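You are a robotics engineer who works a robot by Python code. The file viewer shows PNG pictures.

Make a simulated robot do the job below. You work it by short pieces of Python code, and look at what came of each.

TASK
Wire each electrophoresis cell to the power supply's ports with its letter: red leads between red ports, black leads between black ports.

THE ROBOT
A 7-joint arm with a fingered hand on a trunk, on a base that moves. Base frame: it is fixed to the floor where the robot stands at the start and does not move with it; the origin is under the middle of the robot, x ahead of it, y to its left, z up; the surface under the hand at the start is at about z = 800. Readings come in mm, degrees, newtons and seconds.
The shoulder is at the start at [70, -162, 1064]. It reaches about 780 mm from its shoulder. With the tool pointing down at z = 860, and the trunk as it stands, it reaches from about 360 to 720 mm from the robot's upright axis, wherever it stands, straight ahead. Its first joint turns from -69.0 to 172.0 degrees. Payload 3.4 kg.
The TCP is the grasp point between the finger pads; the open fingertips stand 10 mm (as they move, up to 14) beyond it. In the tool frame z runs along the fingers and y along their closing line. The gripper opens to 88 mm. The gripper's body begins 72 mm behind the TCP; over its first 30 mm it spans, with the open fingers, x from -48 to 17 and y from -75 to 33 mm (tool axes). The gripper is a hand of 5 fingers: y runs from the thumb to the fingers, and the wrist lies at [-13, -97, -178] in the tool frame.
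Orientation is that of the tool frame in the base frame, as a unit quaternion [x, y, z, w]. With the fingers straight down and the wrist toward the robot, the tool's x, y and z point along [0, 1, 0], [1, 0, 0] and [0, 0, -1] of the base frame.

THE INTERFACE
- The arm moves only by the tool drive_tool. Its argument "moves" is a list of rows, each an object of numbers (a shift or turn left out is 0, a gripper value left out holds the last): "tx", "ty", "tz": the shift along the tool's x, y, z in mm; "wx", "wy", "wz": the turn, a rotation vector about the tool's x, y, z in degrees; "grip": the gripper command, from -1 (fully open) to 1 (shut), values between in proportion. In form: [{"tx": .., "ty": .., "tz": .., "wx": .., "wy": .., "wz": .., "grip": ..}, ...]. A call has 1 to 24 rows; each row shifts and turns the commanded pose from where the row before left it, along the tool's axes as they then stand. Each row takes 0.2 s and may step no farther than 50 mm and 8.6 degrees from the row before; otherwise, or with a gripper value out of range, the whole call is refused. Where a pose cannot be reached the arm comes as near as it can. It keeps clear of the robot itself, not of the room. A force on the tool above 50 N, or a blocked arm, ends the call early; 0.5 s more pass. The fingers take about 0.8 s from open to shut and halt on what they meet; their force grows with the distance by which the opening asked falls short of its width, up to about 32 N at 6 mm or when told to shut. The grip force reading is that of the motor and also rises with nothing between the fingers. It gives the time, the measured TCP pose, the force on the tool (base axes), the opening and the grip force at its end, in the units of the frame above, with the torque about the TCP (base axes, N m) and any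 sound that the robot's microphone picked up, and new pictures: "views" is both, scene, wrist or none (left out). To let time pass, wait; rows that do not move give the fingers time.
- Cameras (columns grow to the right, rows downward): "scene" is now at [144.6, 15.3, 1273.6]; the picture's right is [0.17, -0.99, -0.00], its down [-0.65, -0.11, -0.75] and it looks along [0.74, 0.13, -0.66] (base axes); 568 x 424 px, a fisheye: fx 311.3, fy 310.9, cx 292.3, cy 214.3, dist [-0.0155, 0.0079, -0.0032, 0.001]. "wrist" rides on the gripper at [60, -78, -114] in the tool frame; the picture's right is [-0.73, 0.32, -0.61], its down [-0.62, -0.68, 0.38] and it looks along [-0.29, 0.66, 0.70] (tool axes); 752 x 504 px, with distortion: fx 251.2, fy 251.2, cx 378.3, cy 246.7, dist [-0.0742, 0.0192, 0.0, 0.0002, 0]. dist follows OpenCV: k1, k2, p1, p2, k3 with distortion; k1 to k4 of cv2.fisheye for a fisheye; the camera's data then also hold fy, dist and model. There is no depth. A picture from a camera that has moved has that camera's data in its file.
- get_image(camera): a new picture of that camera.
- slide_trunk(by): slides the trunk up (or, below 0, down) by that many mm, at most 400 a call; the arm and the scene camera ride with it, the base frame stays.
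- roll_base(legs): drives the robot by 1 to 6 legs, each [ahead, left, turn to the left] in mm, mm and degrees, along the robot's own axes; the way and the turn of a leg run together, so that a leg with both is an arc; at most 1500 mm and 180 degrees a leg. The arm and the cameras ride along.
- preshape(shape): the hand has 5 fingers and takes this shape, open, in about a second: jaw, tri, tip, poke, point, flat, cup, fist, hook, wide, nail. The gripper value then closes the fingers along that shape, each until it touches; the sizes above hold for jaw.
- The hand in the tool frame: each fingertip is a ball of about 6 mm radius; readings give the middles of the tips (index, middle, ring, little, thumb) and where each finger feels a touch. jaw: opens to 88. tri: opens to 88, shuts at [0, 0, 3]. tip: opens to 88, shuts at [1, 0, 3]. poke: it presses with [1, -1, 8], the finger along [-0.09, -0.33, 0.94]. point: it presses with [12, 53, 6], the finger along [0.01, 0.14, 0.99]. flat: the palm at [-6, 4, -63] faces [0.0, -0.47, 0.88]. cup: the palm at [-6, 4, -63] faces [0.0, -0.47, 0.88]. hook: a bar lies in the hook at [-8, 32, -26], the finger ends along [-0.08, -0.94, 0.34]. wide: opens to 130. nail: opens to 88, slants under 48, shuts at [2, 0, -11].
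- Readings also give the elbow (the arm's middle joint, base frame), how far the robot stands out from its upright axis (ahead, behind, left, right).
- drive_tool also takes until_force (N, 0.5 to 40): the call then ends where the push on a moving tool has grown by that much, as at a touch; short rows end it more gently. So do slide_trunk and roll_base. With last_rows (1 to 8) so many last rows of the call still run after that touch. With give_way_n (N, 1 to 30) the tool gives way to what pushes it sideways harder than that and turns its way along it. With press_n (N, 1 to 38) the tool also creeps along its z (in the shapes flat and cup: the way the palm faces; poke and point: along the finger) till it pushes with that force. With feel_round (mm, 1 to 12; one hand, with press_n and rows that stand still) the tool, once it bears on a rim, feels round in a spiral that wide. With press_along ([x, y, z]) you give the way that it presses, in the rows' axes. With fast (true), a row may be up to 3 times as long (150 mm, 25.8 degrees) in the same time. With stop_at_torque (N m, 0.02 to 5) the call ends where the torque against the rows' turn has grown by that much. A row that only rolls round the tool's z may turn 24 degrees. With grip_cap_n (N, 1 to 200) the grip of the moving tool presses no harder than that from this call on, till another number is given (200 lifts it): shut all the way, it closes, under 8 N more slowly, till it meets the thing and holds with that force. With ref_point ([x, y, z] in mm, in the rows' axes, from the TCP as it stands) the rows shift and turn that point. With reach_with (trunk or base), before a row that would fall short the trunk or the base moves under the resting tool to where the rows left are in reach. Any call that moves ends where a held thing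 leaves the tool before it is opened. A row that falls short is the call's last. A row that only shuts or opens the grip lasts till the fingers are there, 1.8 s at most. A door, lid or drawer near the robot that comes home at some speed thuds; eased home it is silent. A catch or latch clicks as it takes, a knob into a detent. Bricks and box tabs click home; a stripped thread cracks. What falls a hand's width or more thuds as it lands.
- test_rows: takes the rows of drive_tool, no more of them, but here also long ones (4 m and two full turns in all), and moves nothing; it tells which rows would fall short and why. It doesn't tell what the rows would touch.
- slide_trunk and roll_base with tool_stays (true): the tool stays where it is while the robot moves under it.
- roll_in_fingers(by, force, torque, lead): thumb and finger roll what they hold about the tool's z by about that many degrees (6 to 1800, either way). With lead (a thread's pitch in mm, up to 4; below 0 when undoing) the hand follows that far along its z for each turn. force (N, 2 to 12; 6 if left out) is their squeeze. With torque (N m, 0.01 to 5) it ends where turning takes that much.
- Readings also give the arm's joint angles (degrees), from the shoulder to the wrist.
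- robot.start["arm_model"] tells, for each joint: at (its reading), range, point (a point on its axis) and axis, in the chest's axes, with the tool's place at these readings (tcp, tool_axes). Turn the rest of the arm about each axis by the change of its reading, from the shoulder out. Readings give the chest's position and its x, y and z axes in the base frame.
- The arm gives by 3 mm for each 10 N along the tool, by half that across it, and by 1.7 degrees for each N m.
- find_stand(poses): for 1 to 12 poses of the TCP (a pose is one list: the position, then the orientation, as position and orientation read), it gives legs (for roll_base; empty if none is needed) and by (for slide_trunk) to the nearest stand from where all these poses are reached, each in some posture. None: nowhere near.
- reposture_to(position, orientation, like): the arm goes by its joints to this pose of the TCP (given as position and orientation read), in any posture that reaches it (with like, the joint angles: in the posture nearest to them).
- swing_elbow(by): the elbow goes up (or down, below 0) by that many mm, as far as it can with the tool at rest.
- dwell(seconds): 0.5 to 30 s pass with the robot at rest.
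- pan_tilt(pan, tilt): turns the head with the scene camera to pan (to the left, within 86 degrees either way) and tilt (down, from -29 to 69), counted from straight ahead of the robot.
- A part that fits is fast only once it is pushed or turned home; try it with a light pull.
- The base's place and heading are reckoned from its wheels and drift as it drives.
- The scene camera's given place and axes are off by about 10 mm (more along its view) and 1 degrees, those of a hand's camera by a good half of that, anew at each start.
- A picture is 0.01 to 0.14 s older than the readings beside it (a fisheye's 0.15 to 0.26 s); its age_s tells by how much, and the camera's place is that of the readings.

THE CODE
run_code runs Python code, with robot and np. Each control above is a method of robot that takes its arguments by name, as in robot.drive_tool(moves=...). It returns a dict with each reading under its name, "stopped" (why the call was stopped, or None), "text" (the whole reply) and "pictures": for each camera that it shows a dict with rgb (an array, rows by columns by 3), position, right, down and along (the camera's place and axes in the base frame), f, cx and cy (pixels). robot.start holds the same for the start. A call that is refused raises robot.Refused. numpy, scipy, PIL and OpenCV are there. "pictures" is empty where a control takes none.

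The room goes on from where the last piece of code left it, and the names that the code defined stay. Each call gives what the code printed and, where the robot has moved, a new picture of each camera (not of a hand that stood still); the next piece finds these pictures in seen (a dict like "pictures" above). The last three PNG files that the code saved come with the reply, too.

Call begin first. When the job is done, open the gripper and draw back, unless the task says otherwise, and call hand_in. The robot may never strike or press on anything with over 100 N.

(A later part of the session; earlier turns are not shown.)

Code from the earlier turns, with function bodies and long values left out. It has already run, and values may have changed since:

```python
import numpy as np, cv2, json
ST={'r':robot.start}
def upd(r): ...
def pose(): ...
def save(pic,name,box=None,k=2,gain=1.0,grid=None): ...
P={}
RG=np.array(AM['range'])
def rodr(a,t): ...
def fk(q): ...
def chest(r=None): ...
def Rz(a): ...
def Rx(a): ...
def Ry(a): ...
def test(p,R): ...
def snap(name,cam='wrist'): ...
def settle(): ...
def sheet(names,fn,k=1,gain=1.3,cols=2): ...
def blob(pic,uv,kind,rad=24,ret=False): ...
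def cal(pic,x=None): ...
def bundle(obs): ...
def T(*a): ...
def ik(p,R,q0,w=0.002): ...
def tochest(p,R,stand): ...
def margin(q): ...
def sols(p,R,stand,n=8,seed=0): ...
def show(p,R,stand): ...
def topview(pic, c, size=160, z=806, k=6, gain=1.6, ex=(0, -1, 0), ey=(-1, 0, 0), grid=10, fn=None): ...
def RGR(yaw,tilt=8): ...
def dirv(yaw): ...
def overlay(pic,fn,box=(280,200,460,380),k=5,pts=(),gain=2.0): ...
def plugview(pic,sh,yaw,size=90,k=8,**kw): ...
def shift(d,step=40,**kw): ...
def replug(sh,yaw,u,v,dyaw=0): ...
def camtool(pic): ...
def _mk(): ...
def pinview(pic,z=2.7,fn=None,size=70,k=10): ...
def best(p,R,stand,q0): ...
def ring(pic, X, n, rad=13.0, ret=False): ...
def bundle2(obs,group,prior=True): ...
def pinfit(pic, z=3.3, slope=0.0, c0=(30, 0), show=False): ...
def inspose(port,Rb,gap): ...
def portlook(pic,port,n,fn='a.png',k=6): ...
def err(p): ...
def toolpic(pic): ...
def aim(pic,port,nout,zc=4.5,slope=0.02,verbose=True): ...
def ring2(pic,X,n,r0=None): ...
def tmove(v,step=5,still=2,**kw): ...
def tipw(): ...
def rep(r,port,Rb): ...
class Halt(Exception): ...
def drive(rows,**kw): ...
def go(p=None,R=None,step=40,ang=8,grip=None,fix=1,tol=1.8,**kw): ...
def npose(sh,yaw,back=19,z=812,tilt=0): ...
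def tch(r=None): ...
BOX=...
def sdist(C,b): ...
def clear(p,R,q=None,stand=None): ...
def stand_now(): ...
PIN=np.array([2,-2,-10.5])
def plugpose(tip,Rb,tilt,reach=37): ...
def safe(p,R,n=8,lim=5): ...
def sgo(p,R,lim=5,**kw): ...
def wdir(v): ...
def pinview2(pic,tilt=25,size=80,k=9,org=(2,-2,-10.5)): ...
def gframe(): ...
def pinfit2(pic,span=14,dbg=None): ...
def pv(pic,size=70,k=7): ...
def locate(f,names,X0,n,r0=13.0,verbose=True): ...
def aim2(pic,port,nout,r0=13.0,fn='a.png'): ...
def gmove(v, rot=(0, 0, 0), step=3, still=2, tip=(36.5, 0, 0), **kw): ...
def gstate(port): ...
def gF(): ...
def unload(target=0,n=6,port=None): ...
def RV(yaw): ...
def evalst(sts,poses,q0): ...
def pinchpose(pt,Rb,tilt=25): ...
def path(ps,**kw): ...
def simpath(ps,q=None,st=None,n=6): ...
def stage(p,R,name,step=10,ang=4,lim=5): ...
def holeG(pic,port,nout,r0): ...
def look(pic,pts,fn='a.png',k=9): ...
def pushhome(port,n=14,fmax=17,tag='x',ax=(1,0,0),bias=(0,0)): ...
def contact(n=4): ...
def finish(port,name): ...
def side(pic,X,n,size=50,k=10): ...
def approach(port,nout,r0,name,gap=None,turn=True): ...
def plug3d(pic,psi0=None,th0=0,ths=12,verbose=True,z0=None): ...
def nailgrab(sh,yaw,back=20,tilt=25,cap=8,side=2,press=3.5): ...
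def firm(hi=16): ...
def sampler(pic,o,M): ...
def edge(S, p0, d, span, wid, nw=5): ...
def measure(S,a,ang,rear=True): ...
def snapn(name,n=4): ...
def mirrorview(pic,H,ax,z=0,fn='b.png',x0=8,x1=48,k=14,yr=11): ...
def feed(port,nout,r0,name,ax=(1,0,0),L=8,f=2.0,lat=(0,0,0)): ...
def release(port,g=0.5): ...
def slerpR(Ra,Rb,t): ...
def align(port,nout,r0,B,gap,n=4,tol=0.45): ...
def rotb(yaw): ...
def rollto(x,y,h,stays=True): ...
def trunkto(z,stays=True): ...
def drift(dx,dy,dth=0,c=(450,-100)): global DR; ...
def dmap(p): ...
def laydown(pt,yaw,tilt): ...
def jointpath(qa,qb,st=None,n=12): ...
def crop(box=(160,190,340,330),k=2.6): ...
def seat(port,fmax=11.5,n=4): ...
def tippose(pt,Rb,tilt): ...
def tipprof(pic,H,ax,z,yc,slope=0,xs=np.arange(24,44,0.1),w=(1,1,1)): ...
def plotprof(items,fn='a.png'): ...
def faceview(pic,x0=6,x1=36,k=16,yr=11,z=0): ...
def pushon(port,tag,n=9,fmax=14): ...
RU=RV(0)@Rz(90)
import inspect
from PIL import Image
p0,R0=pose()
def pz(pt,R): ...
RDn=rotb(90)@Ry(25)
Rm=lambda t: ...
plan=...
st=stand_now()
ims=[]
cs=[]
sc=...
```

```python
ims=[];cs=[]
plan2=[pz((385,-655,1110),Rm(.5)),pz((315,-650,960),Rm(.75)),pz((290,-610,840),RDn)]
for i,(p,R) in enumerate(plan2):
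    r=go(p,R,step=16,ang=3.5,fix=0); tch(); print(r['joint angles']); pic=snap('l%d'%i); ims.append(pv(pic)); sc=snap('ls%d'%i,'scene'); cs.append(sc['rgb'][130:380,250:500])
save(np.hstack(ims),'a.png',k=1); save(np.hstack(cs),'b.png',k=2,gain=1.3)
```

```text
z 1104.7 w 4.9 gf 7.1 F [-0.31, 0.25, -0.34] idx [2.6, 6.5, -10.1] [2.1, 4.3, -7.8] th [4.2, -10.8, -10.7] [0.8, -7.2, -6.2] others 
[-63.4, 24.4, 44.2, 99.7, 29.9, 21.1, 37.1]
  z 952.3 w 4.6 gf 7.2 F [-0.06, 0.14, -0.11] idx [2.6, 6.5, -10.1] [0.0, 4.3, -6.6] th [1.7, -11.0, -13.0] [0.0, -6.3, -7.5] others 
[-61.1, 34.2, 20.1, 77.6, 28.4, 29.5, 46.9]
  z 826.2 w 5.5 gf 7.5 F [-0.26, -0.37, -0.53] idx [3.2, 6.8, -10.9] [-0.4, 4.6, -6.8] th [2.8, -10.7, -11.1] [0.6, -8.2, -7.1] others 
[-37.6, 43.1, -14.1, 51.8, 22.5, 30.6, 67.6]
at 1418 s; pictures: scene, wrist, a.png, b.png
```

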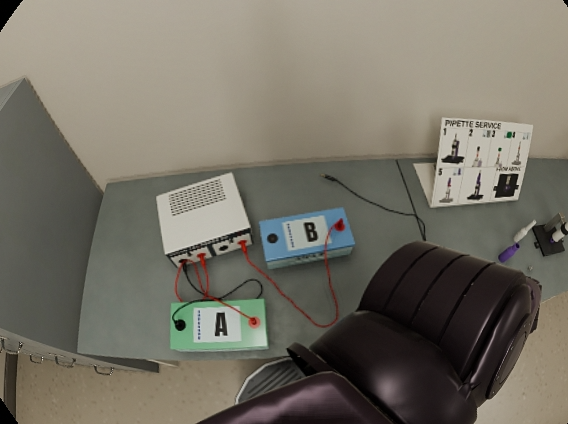

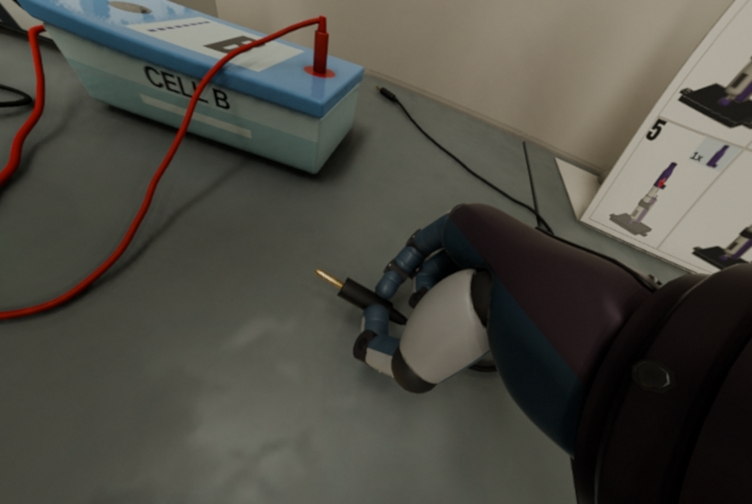

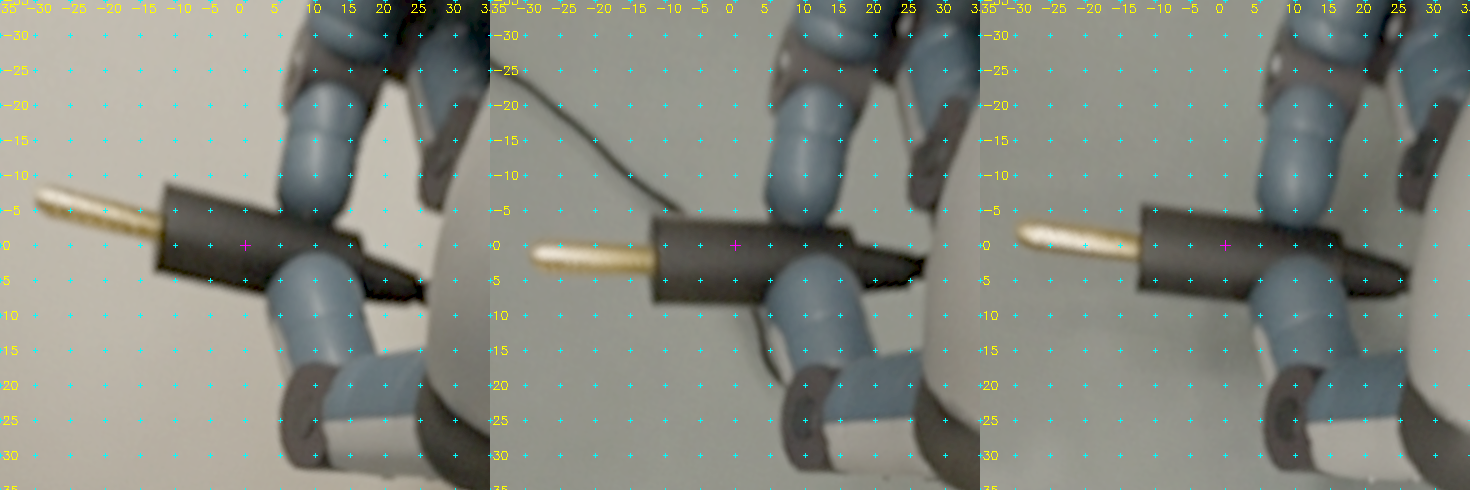

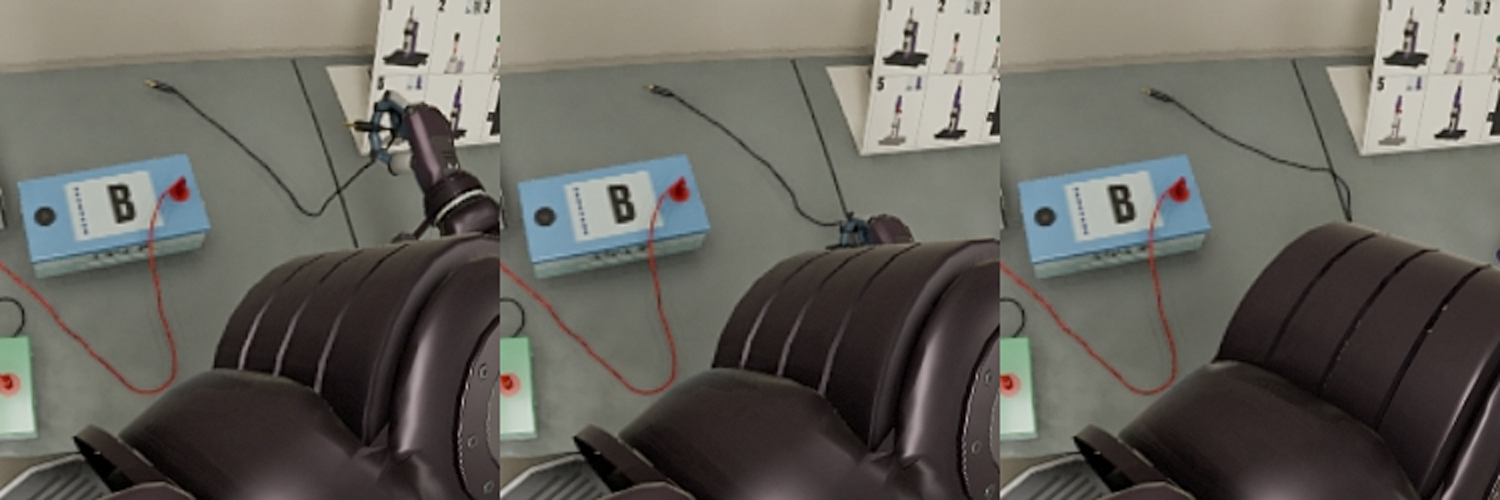

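```python
p,R=pinchpose((290,-595,817),rotb(90),25); go(p,R,step=6,fix=0)
r=shift([0,0,-15],step=1.2,until_force=1.5); tch()
r=drive([{'grip':1},{}],grip_cap_n=5); r=drive([{'grip':0.5},{},{}]); tch(); snap('d0')
r=shift([0,0,24],step=5); r=settle(); tch(); pic=snap('d1')
sc=snap('top','scene')
topview(sc,(500,-550),600,z=804,k=1.6,grid=50,fn='b.png')
topview(pic,(290,-590),200,z=806,k=4,grid=10,fn='a.png')
```

```text
[stop] stopped in row 8: the force on the tool changed by as much as was asked; the commanded pose now lies on the row's line, as far along as the tool got
  z 800.5 w 6.0 gf 6.8 F [-0.2, 0.3, -0.5] idx [3.2, 6.8, -10.9] [1.0, 4.3, -7.5] th [3.3, -11.6, -11.9] [0.4, -7.3, -7.3] others 
  z 800.8 w 22.4 gf 0.1 F [-0.03, -0.26, -0.09] idx [2.4, 17.5, -9.3] None th [2.4, -18.1, -12.1] None others 
  z 825.0 w 22.4 gf 0.1 F [-0.08, -0.44, -0.25] idx [2.4, 17.5, -9.3] None th [2.4, -18.1, -12.1] None others
at 1429 s; pictures: scene, wrist, b.png, a.png
```

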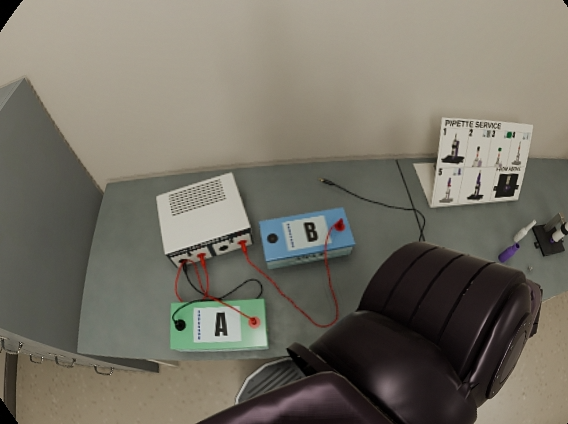

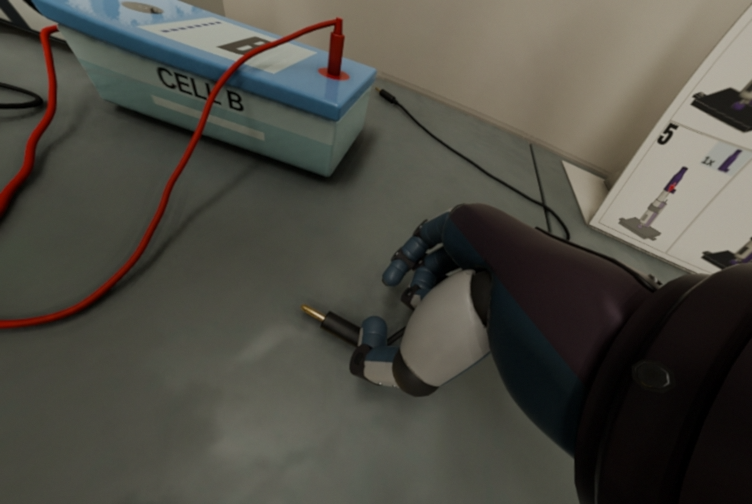

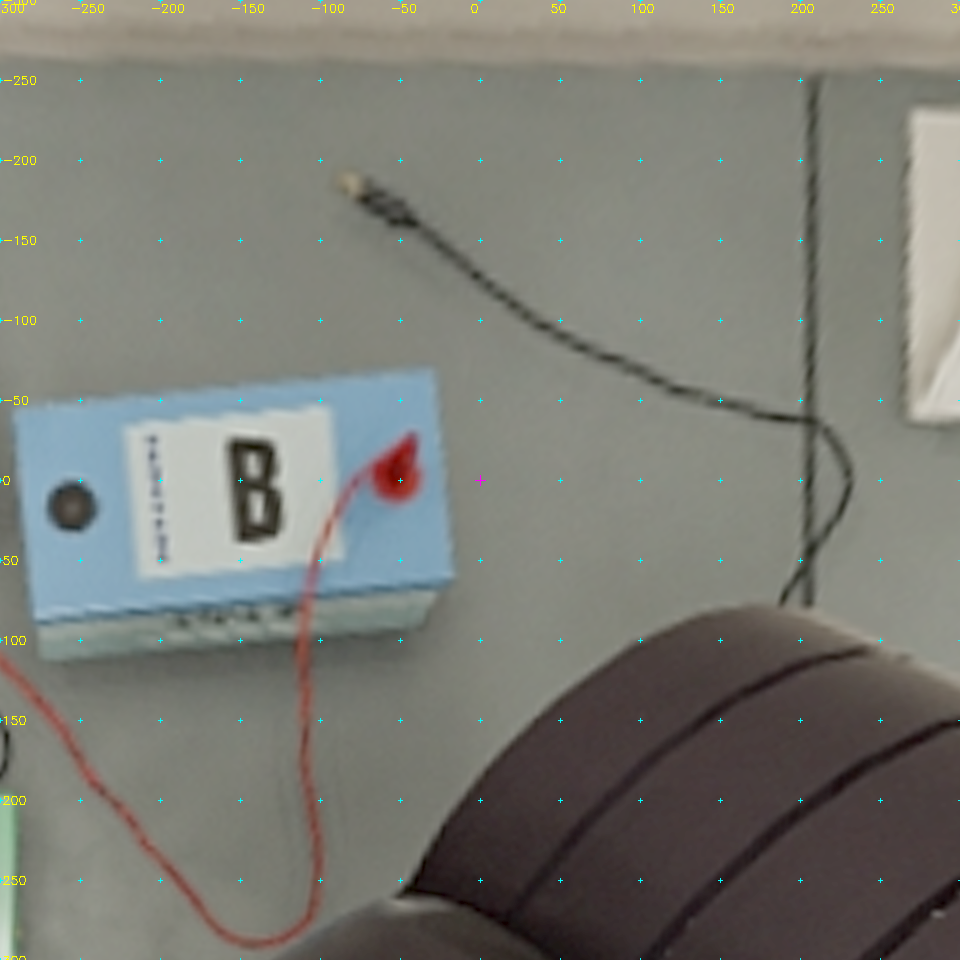

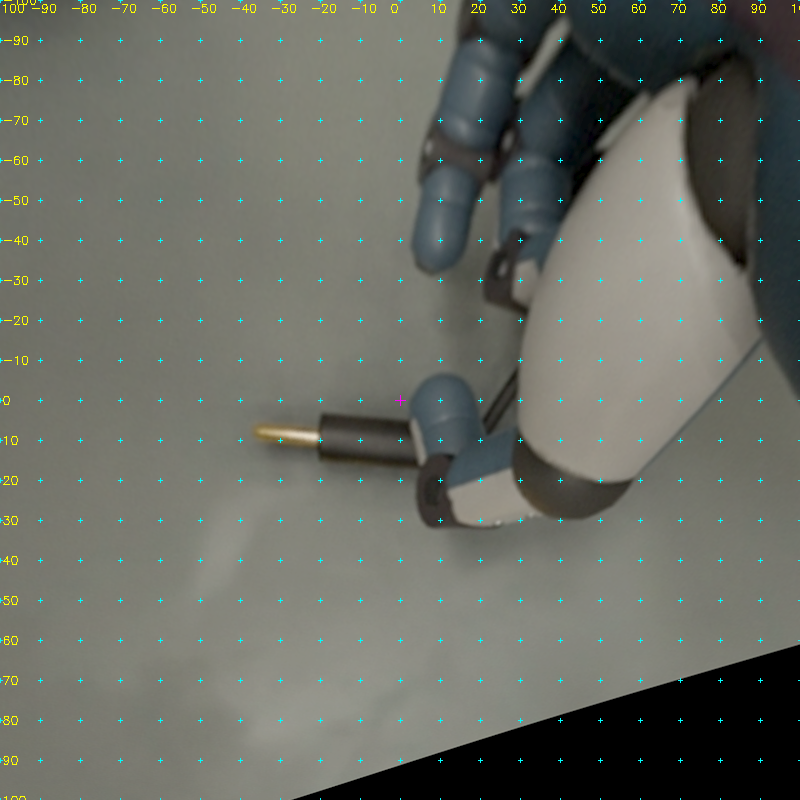

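```python
sh=np.array([677,-477,806.]); yw=62
ps=[npose(sh,yw,21,900,25),npose(sh,yw,21,830,25),npose(sh,yw,21,806,25)]
q0=np.array([0,50,0,50,20,30,40.])
evalst([(-66,-316,35.7,1230),(-66,-316,35.7,1180),(-66,-400,45,1230),(-66,-400,45,1290),(-66,-440,52,1290),(-66,-400,60,1300),(-66,-350,45,1260)],ps[::2],q0)
print(RG)
```

```text
(-66, -316, 35.7, 1230)
     (44, [19, 68, -28, 67, 48, -37, 75], {})
     (43, [23, 53, -26, 45, 49, -25, 59], {'B': (27, 31), 'Brplug': (22, 30)})
(-66, -316, 35.7, 1180)
     (38, [17, 73, -23, 73, 51, -43, 75], {})
     (48, [18, 60, -23, 59, 45, -33, 68], {'B': (27, 31), 'Brplug': (21, 30)})
(-66, -400, 45, 1230)
     (35, [0, 65, -3, 76, 36, -46, 84], {})
     (49, [10, 56, -17, 57, 31, -32, 83], {'B': (27, 31), 'Brplug': (27, 30)})
(-66, -400, 45, 1290)
     (44, [6, 60, -12, 65, 32, -37, 84], {})
     (31, [20, 45, -15, 33, 36, -20, 64], {'B': (27, 31), 'Brplug': (25, 30)})
(-66, -440, 52, 1290)
     (41, [-5, 59, 0, 68, 29, -40, 89], {})
     (38, [11, 46, -4, 40, 26, -23, 74], {'B': (27, 31), 'Brplug': (26, 30)})
(-66, -400, 60, 1300)
     (38, [-28, 56, 23, 64, 37, -32, 80], {})
     (26, [0, 50, 2, 28, 57, -13, 50], {'B': (27, 31), 'Brplug': (25, 30)})
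(-66, -350, 45, 1260)
     (47, [-5, 68, -6, 67, 43, -34, 82], {})
     (40, [11, 54, -17, 42, 46, -21, 64], {'B': (27, 31), 'Brplug': (24, 30)})
[[ -66.  170.]
 [ -23.  147.]
 [-147.  147.]
 [   2.  144.]
 [-164.  164.]
 [ -81.   81.]
 [-172.  172.]]
at 1429 s; pictures: none, as the robot has not moved
```

```python
Bk0=np.array([442.5,-279.3,877.]); Bk1=dmap(Bk0); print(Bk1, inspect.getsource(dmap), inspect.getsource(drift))
pi=[pinchpose(Bk1+[0,0,20],RV(0),25),pinchpose(Bk1+[0,0,20],RV(-12),25)]
evalst([(-66,-316,35.7,1400),(-66,-316,35.7,1320),(-66,-230,15,1350),(-66,-230,15,1280),(-66,-200,5,1330),(-85,-110,0,1300)],pi,np.array([-20,30,20,100,20,0,0.]))
evalst([(-66,-230,15,1180),(-66,-230,15,1130),(-66,-200,5,1130),(-66,-260,15,1180)],ps[::2],q0)
```

```text
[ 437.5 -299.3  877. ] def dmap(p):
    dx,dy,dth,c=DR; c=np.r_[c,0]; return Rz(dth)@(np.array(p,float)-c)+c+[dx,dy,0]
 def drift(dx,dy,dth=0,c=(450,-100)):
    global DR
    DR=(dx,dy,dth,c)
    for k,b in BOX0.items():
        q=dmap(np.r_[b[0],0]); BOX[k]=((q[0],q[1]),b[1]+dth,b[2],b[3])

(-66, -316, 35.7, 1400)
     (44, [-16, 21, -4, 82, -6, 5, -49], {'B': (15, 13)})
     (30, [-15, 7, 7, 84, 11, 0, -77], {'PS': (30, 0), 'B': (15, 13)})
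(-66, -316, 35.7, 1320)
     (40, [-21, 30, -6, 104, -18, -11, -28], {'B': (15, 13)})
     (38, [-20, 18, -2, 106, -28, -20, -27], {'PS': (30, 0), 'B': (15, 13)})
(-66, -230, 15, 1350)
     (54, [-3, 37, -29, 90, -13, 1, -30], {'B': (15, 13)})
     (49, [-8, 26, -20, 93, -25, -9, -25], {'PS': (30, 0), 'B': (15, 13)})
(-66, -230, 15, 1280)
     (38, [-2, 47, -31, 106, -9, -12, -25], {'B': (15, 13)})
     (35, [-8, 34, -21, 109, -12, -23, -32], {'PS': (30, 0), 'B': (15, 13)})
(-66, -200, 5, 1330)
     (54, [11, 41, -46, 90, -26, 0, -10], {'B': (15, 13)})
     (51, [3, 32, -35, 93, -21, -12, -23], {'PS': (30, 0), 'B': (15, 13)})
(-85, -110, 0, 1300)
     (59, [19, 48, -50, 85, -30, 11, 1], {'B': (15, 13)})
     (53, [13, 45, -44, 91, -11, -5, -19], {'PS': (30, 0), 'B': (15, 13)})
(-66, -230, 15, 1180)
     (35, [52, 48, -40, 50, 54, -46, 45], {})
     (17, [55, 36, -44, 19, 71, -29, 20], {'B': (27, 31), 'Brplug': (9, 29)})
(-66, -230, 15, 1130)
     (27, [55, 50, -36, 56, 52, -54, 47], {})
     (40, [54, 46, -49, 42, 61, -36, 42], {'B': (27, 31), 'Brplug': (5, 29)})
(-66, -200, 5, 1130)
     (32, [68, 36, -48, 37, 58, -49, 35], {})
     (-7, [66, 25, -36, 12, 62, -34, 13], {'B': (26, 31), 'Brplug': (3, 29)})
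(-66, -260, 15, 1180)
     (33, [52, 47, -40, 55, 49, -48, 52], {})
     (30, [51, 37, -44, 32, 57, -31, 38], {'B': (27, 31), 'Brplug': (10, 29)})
at 1429 s; pictures: none, as the robot has not moved
```

```python
p0,R0=pose()
sgo(p0+[20,0,90],R0,step=20)
sgo(*pinchpose((540,-620,950),rotb(75),25),step=25)
trunkto(1240)
sgo(*npose(sh,yw,21,930,25),step=25); snap('h0')
sgo(*npose(sh,yw,21,850,25),step=15); pic=snap('h1')
Image.fromarray(plugview(pic,sh,yw)).save('a.png')
```

```text
at [312.1, -595.3, 914.0] q [-61.0, 49.0, 6.0, 83.0, 30.0, 15.0, 63.0] clear {}
at [542.3, -616.3, 939.1] q [-3.0, 69.0, -47.0, 48.0, 28.0, 14.0, 104.0] clear {}
chest [-66.0, -317.2, 1353.2] tcp [542.4, -617.2, 938.8] q [-37.0, 81.0, -14.0, 68.0, 42.0, 7.0, 94.0] elbow [248.2, -660.3, 1291.7]
at [668.9, -492.0, 919.8] q [35.0, 62.0, -63.0, 47.0, 52.0, -17.0, 83.0] clear {}
Traceback (most recent call last):
  File "code227", line 6, in <module>
    sgo(*npose(sh,yw,21,850,25),step=15); pic=snap('h1')
    ~~~^^^^^^^^^^^^^^^^^^^^^^^^^^^^^^^^^
  File "code43", line 14, in sgo
    w=safe(p,R,lim=lim); r=go(p,R,**kw); print('at',r['position'],'q',np.round(r['joint angles']).tolist(),'clear',w); return r
  File "code43", line 11, in safe
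    if any(v[0]<lim for v in worst.values()) or not t.startswith('every'): raise Halt(str(worst)+t)
                                                                           ^^^^^^^^^^^^^^^^^^^^^^^^
Halt: {}would fall short: row 1 (row 1: the arm is stretched; short by 35.0 mm and 0.0 degrees; the last pose is in reach with the trunk moved by -150.0 mm; with reach_with the robot looks for a place from which the rows are in reach)
at 1443 s; pictures: scene, wrist
```

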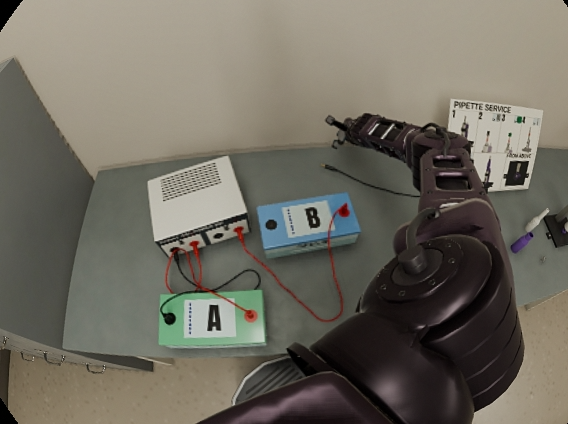

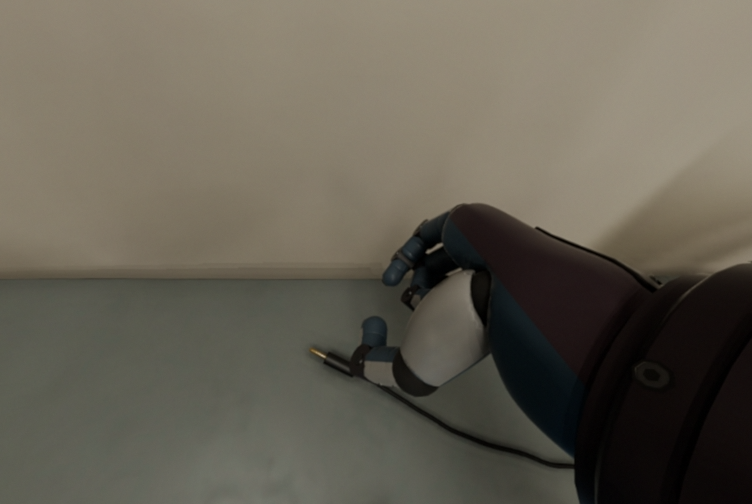

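```python
r=upd(robot.slide_trunk(by=-115,tool_stays=True)); print(r['text'][:400]); r=settle(); print(r['chest position'],r['joint angles'],r['elbow'])
```

```text
clock: 1445.2
position: [668.3, -492.5, 919.3]
orientation: [0.837, 0.502, 0.187, -0.111]
force: [0.6, -0.7, -0.4]
wrist_torque: [0.0, -0.01, 0.01]
width: 22.4
gripper_force: 0.0
shape: nail
fingertips: [[2.4, 17.5, -9.3], [-6.5, -2.8, -39.6], [-21.1, -6.0, -47.8], [-29.9, -6.7, -52.2], [2.4, -18.1, -12.1]]
joint angles: [41.1, 77.7, -62.2, 71.1, 52.2, -31.8, 88.0]
elbow: [312.8, -602.8, 1177.4]
t
[-66.5, -315.5, 1237.1] [41.0, 77.7, -62.2, 71.0, 52.2, -31.7, 88.0] [312.8, -602.8, 1177.4]
at 1446 s; pictures: scene, wrist
```

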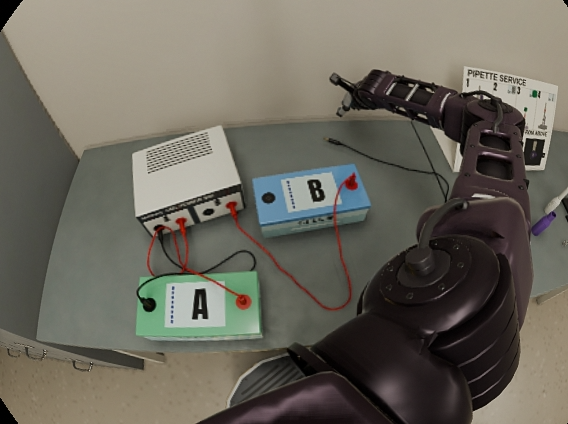

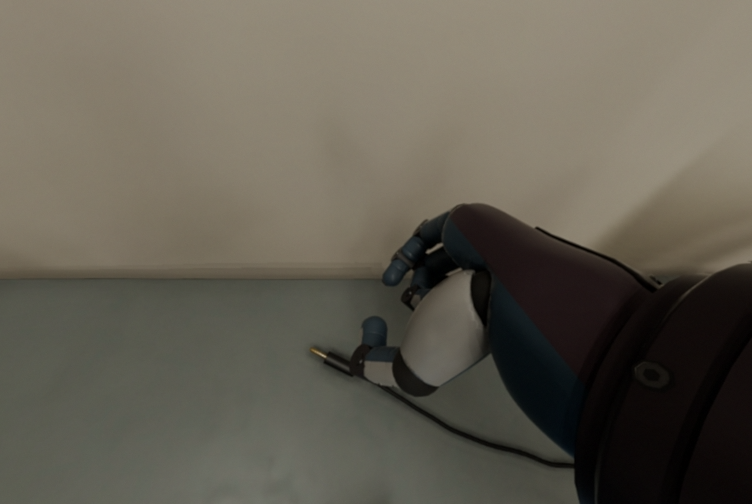

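```python
sgo(*npose(sh,yw,21,850,25),step=15); pic=snap('h1')
print(clear(*pose(),np.array(ST['r']['joint angles']),stand_now()))
Image.fromarray(plugview(pic,sh,yw)).save('a.png')
```

```text
at [666.3, -495.8, 838.8] q [36.0, 68.0, -63.0, 56.0, 51.0, -21.0, 86.0] clear {}
{}
at 1449 s; pictures: scene, wrist, a.png
```

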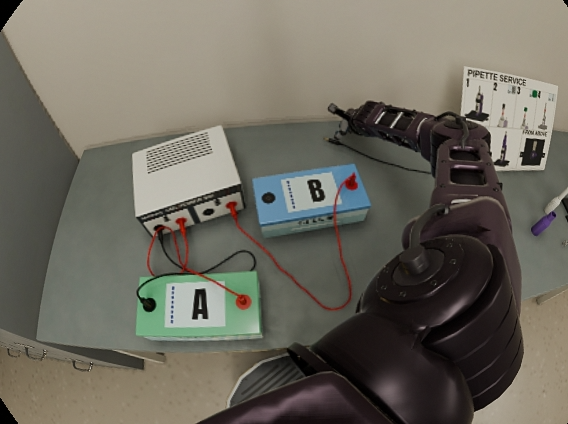

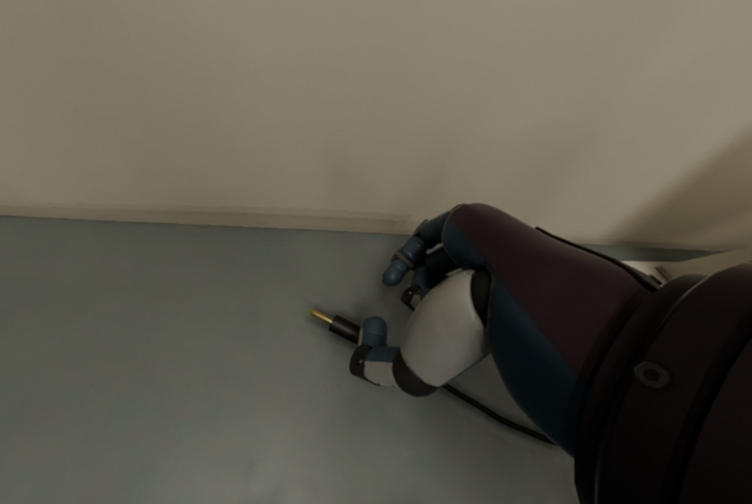

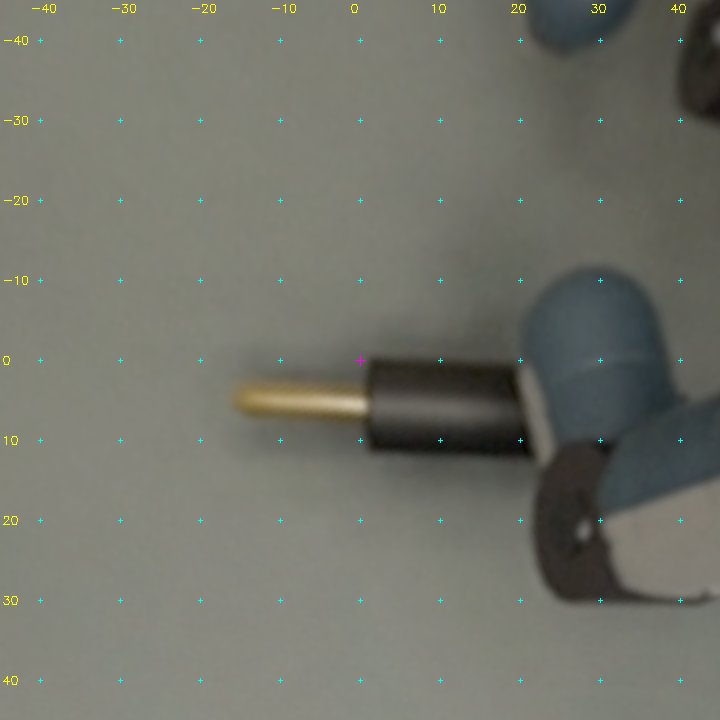

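```python
sh,yw=replug(sh,yw,1,5.5,-2.4)
sgo(*npose(sh,yw,21,830,25),step=8); pic=snap('h2')
print(clear(*pose(),np.array(ST['r']['joint angles']),stand_now()),sh,yw)
Image.fromarray(plugview(pic,sh,yw)).save('a.png')
```

```text
at [663.2, -490.7, 818.9] q [33.0, 65.0, -60.0, 55.0, 42.0, -22.0, 96.0] clear {}
{'table': (24, 13)} [ 671.7 -475.3  806. ] 59.6
at 1450 s; pictures: scene, wrist, a.png
```

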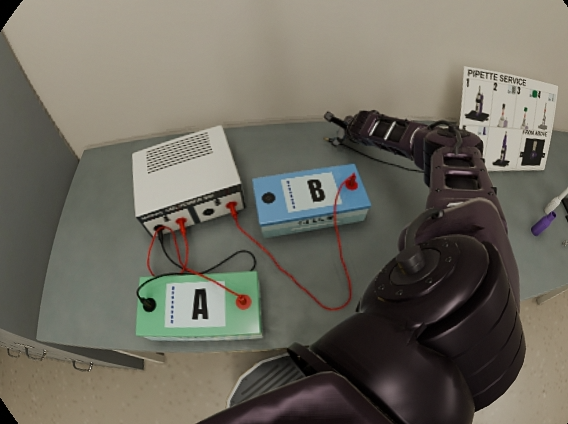

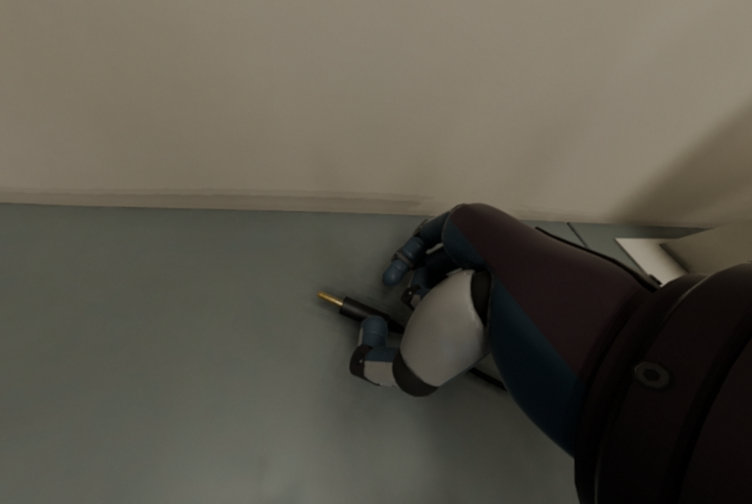

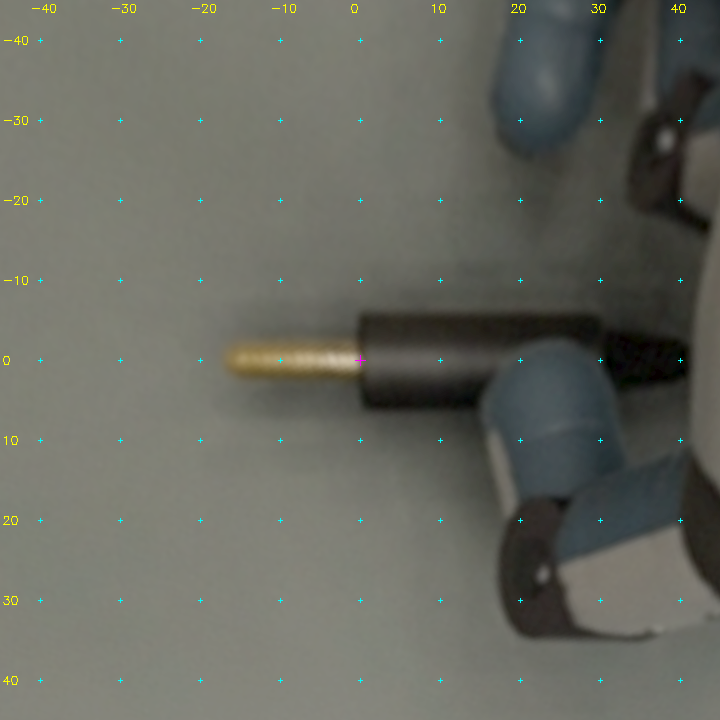

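```python
Ra=rotb(yw)@Ry(25); Rb_=RV(0)@Ry(25)
carry=[pz((650,-490,950),Ra),pz((560,-420,1010),slerpR(Ra,Rb_,.35)),pz((480,-340,1010),slerpR(Ra,Rb_,.7)),pz((437,-299,960),Rb_),pz((437,-299,897),Rb_)]
st=stand_now()
for zc in (1237,1330):
    print(zc); simpath(carry,st=(st[0],st[1],st[2],zc),n=3)
nailgrab(sh,yw,back=20.5,tilt=25); firm(); contact(3)
pic=snap('g2'); plug3d(pic); save(np.hstack([pv(P['g0']),pv(pic)]),'a.png',k=1)
```

```text
1237
   [ 653.1 -488.7  939.6] [37, 81, -57, 79, 48, -37, 96] margin 44 {}
   [ 566.4 -421.6 1001.3] [33, 93, -60, 118, 7, -51, 97] margin 26 {}
   [ 489.5 -341.  1004.8] [29, 87, -64, 135, -18, -61, 64] margin 9 {}
   [ 447.4 -297.   957.4] [26, 80, -72, 133, -34, -52, 32] margin 9 {}
   [ 447.4 -297.   894.4] [21, 73, -75, 122, -46, -51, 39] margin 15 {'B': (15, 13)}
1330
   [ 653.1 -488.7  939.6] [31, 70, -59, 65, 39, -27, 100] margin 35 {}
   [ 566.4 -421.6 1001.3] [20, 82, -58, 107, -9, -49, 107] margin 32 {}
   [ 489.5 -341.  1004.8] [19, 77, -66, 121, -34, -60, 72] margin 21 {}
   [ 447.4 -297.   957.4] [20, 69, -76, 116, -50, -50, 43] margin 24 {}
   [ 447.4 -297.   894.4] [17, 61, -77, 102, -60, -49, 52] margin 31 {'B': (15, 13)}
  z 803.1 w 22.4 gf 0.2 F [0.33, 0.21, 0.12] idx [2.4, 17.5, -9.3] None th [2.4, -18.1, -12.1] None others 
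  [stop] stopped in row 8: the force on the tool changed by as much as was asked; the commanded pose now lies on the row's line, as far along as the tool got
  z 796.8 w 22.2 gf 0.0 F [-0.5, 0.8, 1.0] idx [1.8, 16.7, -11.4] None th [2.4, -18.1, -12.1] [-1.3, -18.3, -5.8] others 
  z 796.0 w 22.8 gf 0.0 F [0.11, -0.23, 2.29] idx [2.1, 16.5, -11.5] [-1.2, 12.9, -5.6] th [2.4, -18.1, -12.1] [-2.5, -19.7, -5.7] others 
  z 795.7 w 7.7 gf 4.1 F [-0.21, 0.19, 2.88] idx [3.3, 8.2, -9.6] [2.3, 6.1, -9.4] th [3.9, -12.9, -11.5] [0.4, -9.9, -10.1] others 
  z 803.9 w 6.5 gf 3.5 F [-0.03, -0.07, 0.1] idx [3.3, 8.2, -9.6] [3.1, 3.9, -10.3] th [2.6, -12.9, -12.6] [2.4, -8.1, -11.6] others 
  z 803.9 w 6.6 gf 4.3 F [0.28, -0.18, 0.08] idx [3.7, 7.1, -9.9] [3.7, 3.6, -10.0] th [2.6, -12.9, -12.6] [2.0, -8.3, -11.2] others 
  z 803.9 w 5.7 gf 7.5 F [-0.26, 0.12, -0.11] idx [3.3, 7.1, -10.1] [3.2, 4.2, -10.2] th [3.0, -11.9, -11.6] [3.1, -8.2, -10.9] others 
  contacts G [0.9 5.9 0.3] [ 0.3 -6.1 -0.4] tips [ 1.3  9.1 -0.2] [ 0.4 -9.9 -1.4] F [-0.3  0.4  0. ] gf 7.6 mid None
  pin base [20.  -0.4] tip [36.4  0. ] ang 1.4 wid 4.2
  plug pitch -1.4 yaw 1.7 (fingers 0.9) shoulder 20.0 tip [36.6  0.4  0.7] pinch [ 0.  -0.7 -0.2]
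at 1461 s; pictures: scene, wrist, a.png
```

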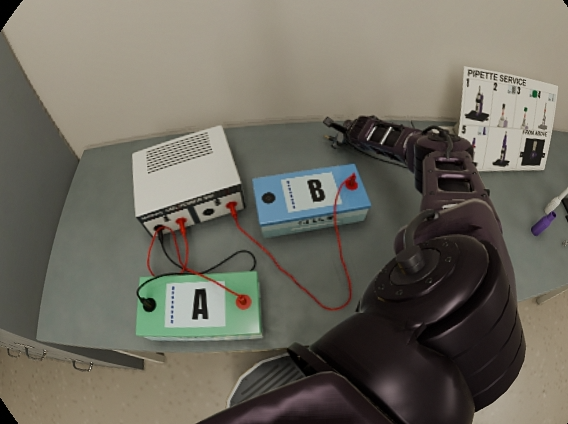

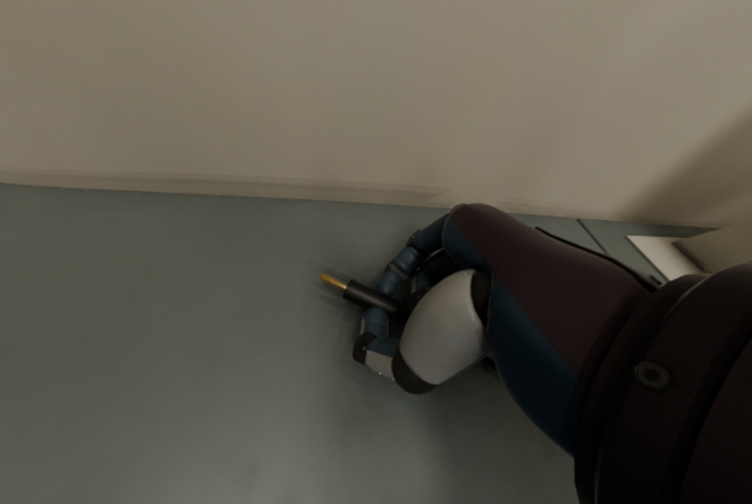

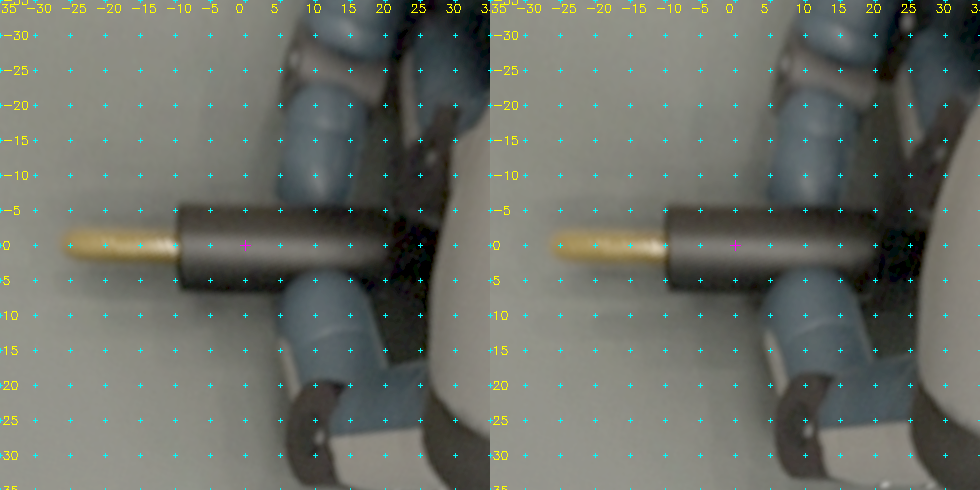

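```python
ims=[];cs=[]
stage(*carry[0],'c0',step=14); trunkto(1320)
stage(*carry[1],'c1',step=14); cs.append(snap('s','scene')['rgb']); trunkto(1400)
stage(*carry[2],'c2',step=14); cs.append(snap('s','scene')['rgb'])
save(np.hstack(ims),'a.png',k=1); save(np.hstack(cs),'b.png',k=1.4,gain=1.3)
```

```text
at [652.9, -487.2, 939.1] q [35.0, 81.0, -54.0, 80.0, 49.0, -38.0, 94.0] clear {}
  z 939.1 w 5.8 gf 7.2 F [-0.21, -0.62, -0.18] idx [3.3, 7.1, -10.1] [3.1, 3.9, -10.0] th [3.0, -11.9, -11.6] [2.9, -8.1, -11.1] others 
  pin base [20.3 -0.1] tip [37.   0.9] ang 3.5 wid 4.3
chest [-65.9, -315.3, 1317.3] tcp [652.8, -487.5, 938.9] q [32.0, 72.0, -58.0, 68.0, 40.0, -29.0, 101.0] elbow [309.3, -594.7, 1225.6]
at [565.6, -419.2, 1001.3] q [21.0, 84.0, -57.0, 109.0, -6.0, -50.0, 105.0] clear {}
  z 1001.3 w 4.8 gf 7.6 F [-0.38, 0.1, -0.08] idx [3.3, 7.1, -10.1] [2.7, 4.0, -10.4] th [2.5, -11.4, -12.2] [1.4, -8.1, -10.7] others 
  pin base [19.9 -0.1] tip [36.5  0.4] ang 1.7 wid 3.7
chest [-66.9, -316.5, 1400.8] tcp [565.7, -418.8, 1001.4] q [18.0, 73.0, -60.0, 96.0, -19.0, -47.0, 113.0] elbow [291.6, -612.3, 1293.8]
at [488.7, -341.3, 1004.3] q [18.0, 68.0, -71.0, 108.0, -45.0, -58.0, 81.0] clear {}
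  z 1004.3 w 5.2 gf 7.1 F [-0.35, -0.47, -0.52] idx [3.4, 6.2, -9.4] [3.7, 2.4, -10.0] th [4.2, -12.9, -11.1] [3.0, -8.7, -10.7] others 
  pin base [22.   2.4] tip [37.7  5.3] ang 10.3 wid 3.9
at 1476 s; pictures: scene, wrist, a.png, b.png
```

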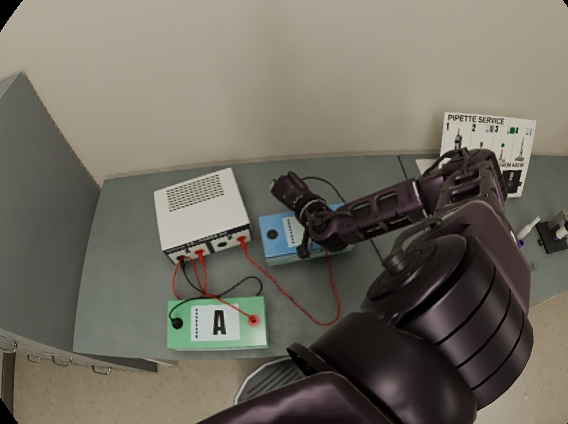

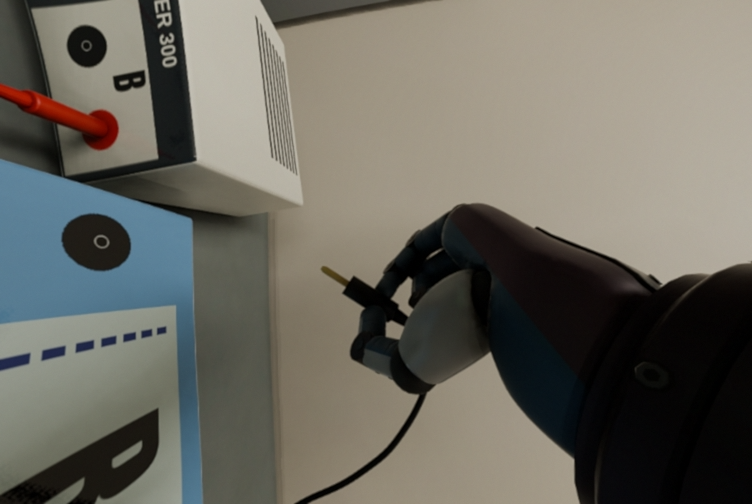

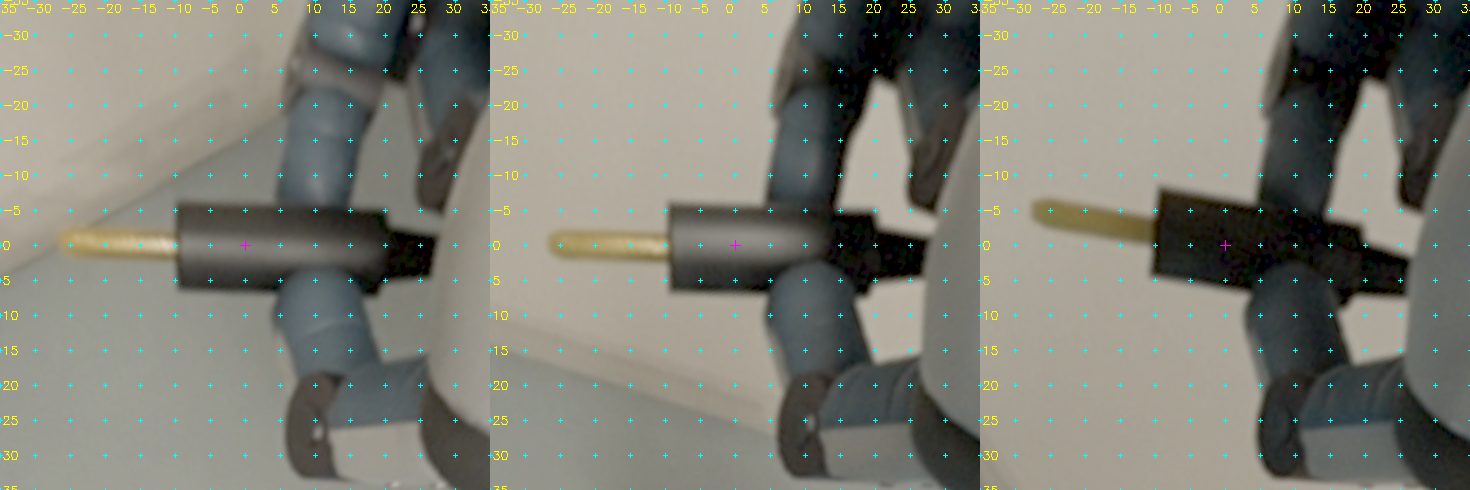

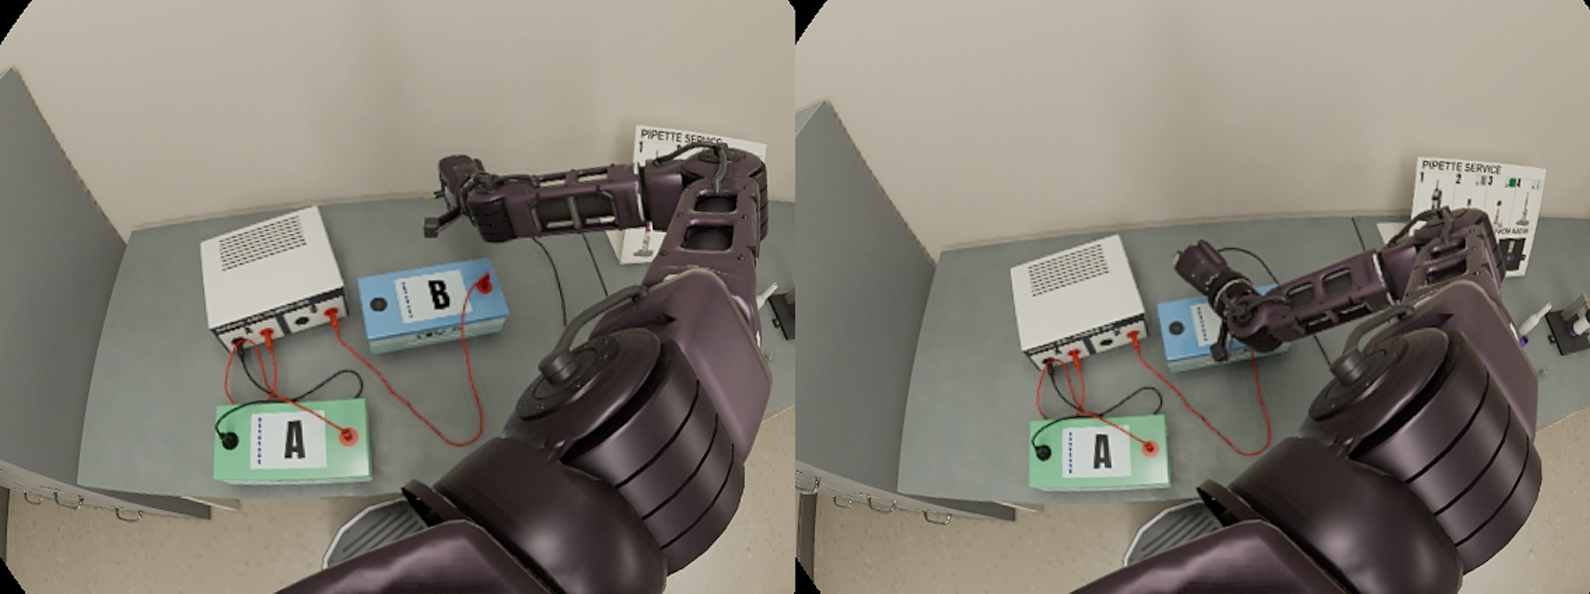

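```python
ims=[]
CH=np.array([0,1,0.]); UP=np.array([0,0,1.])
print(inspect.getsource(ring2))
stage(*pz((437,-299,950),Rb_),'c3',step=12)
Bk2=locate('Bk',['c2','c3'],Bk1,UP,14.2)
pic=snapn('c3',3); B,d,q=plug3d(pic); contact(2)
save(np.hstack(ims),'a.png',k=1); topview(pic,Bk2,80,k=6,fn='b.png')
```

```text
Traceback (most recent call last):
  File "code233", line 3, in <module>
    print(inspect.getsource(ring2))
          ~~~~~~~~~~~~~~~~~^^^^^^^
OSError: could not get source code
at 1476 s; pictures: none, as the robot has not moved
```

```python
ims=[]
stage(*pz((437,-299,950),Rb_),'c3',step=12)
Bk2=locate('Bk',['c2','c3'],Bk1,UP,14.2)
pic=snapn('c3',3); B,d,q=plug3d(pic); contact(2)
save(np.hstack(ims),'a.png',k=1); topview(pic,Bk2,80,k=6,fn='b.png')
```

```text
at [448.1, -297.5, 947.3] q [19.0, 59.0, -80.0, 97.0, -63.0, -49.0, 56.0] clear {}
  z 947.3 w 5.1 gf 7.3 F [-0.13, 0.35, 0.22] idx [3.4, 6.2, -9.4] [2.7, 3.1, -9.6] th [3.4, -12.9, -10.3] [2.6, -7.6, -10.6] others 
  pin base [20.4  0.6] tip [36.3  2.9] ang 8.2 wid 3.9
Bk [ 440.3 -298.7  878.4] d [2.8 0.6 1.4] [0.5, 0.5]
  pin base [20.5  0.6] tip [36.3  2.9] ang 8.1 wid 3.9
  plug pitch 0.1 yaw 5.6 (fingers 2.5) shoulder 20.4 tip [36.9  2.8  0.3] pinch [ 0.  -0.8  0.4]
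  contacts G [ 1.3  5.4 -0.2] [ 0.6 -6.1 -0.8] tips [1.7 8.2 0.4] [  1.4 -10.9  -0.4] F [ 0.3 -0.1  0.2] gf 7.1 mid None
at 1479 s; pictures: scene, wrist, a.png, b.png
```

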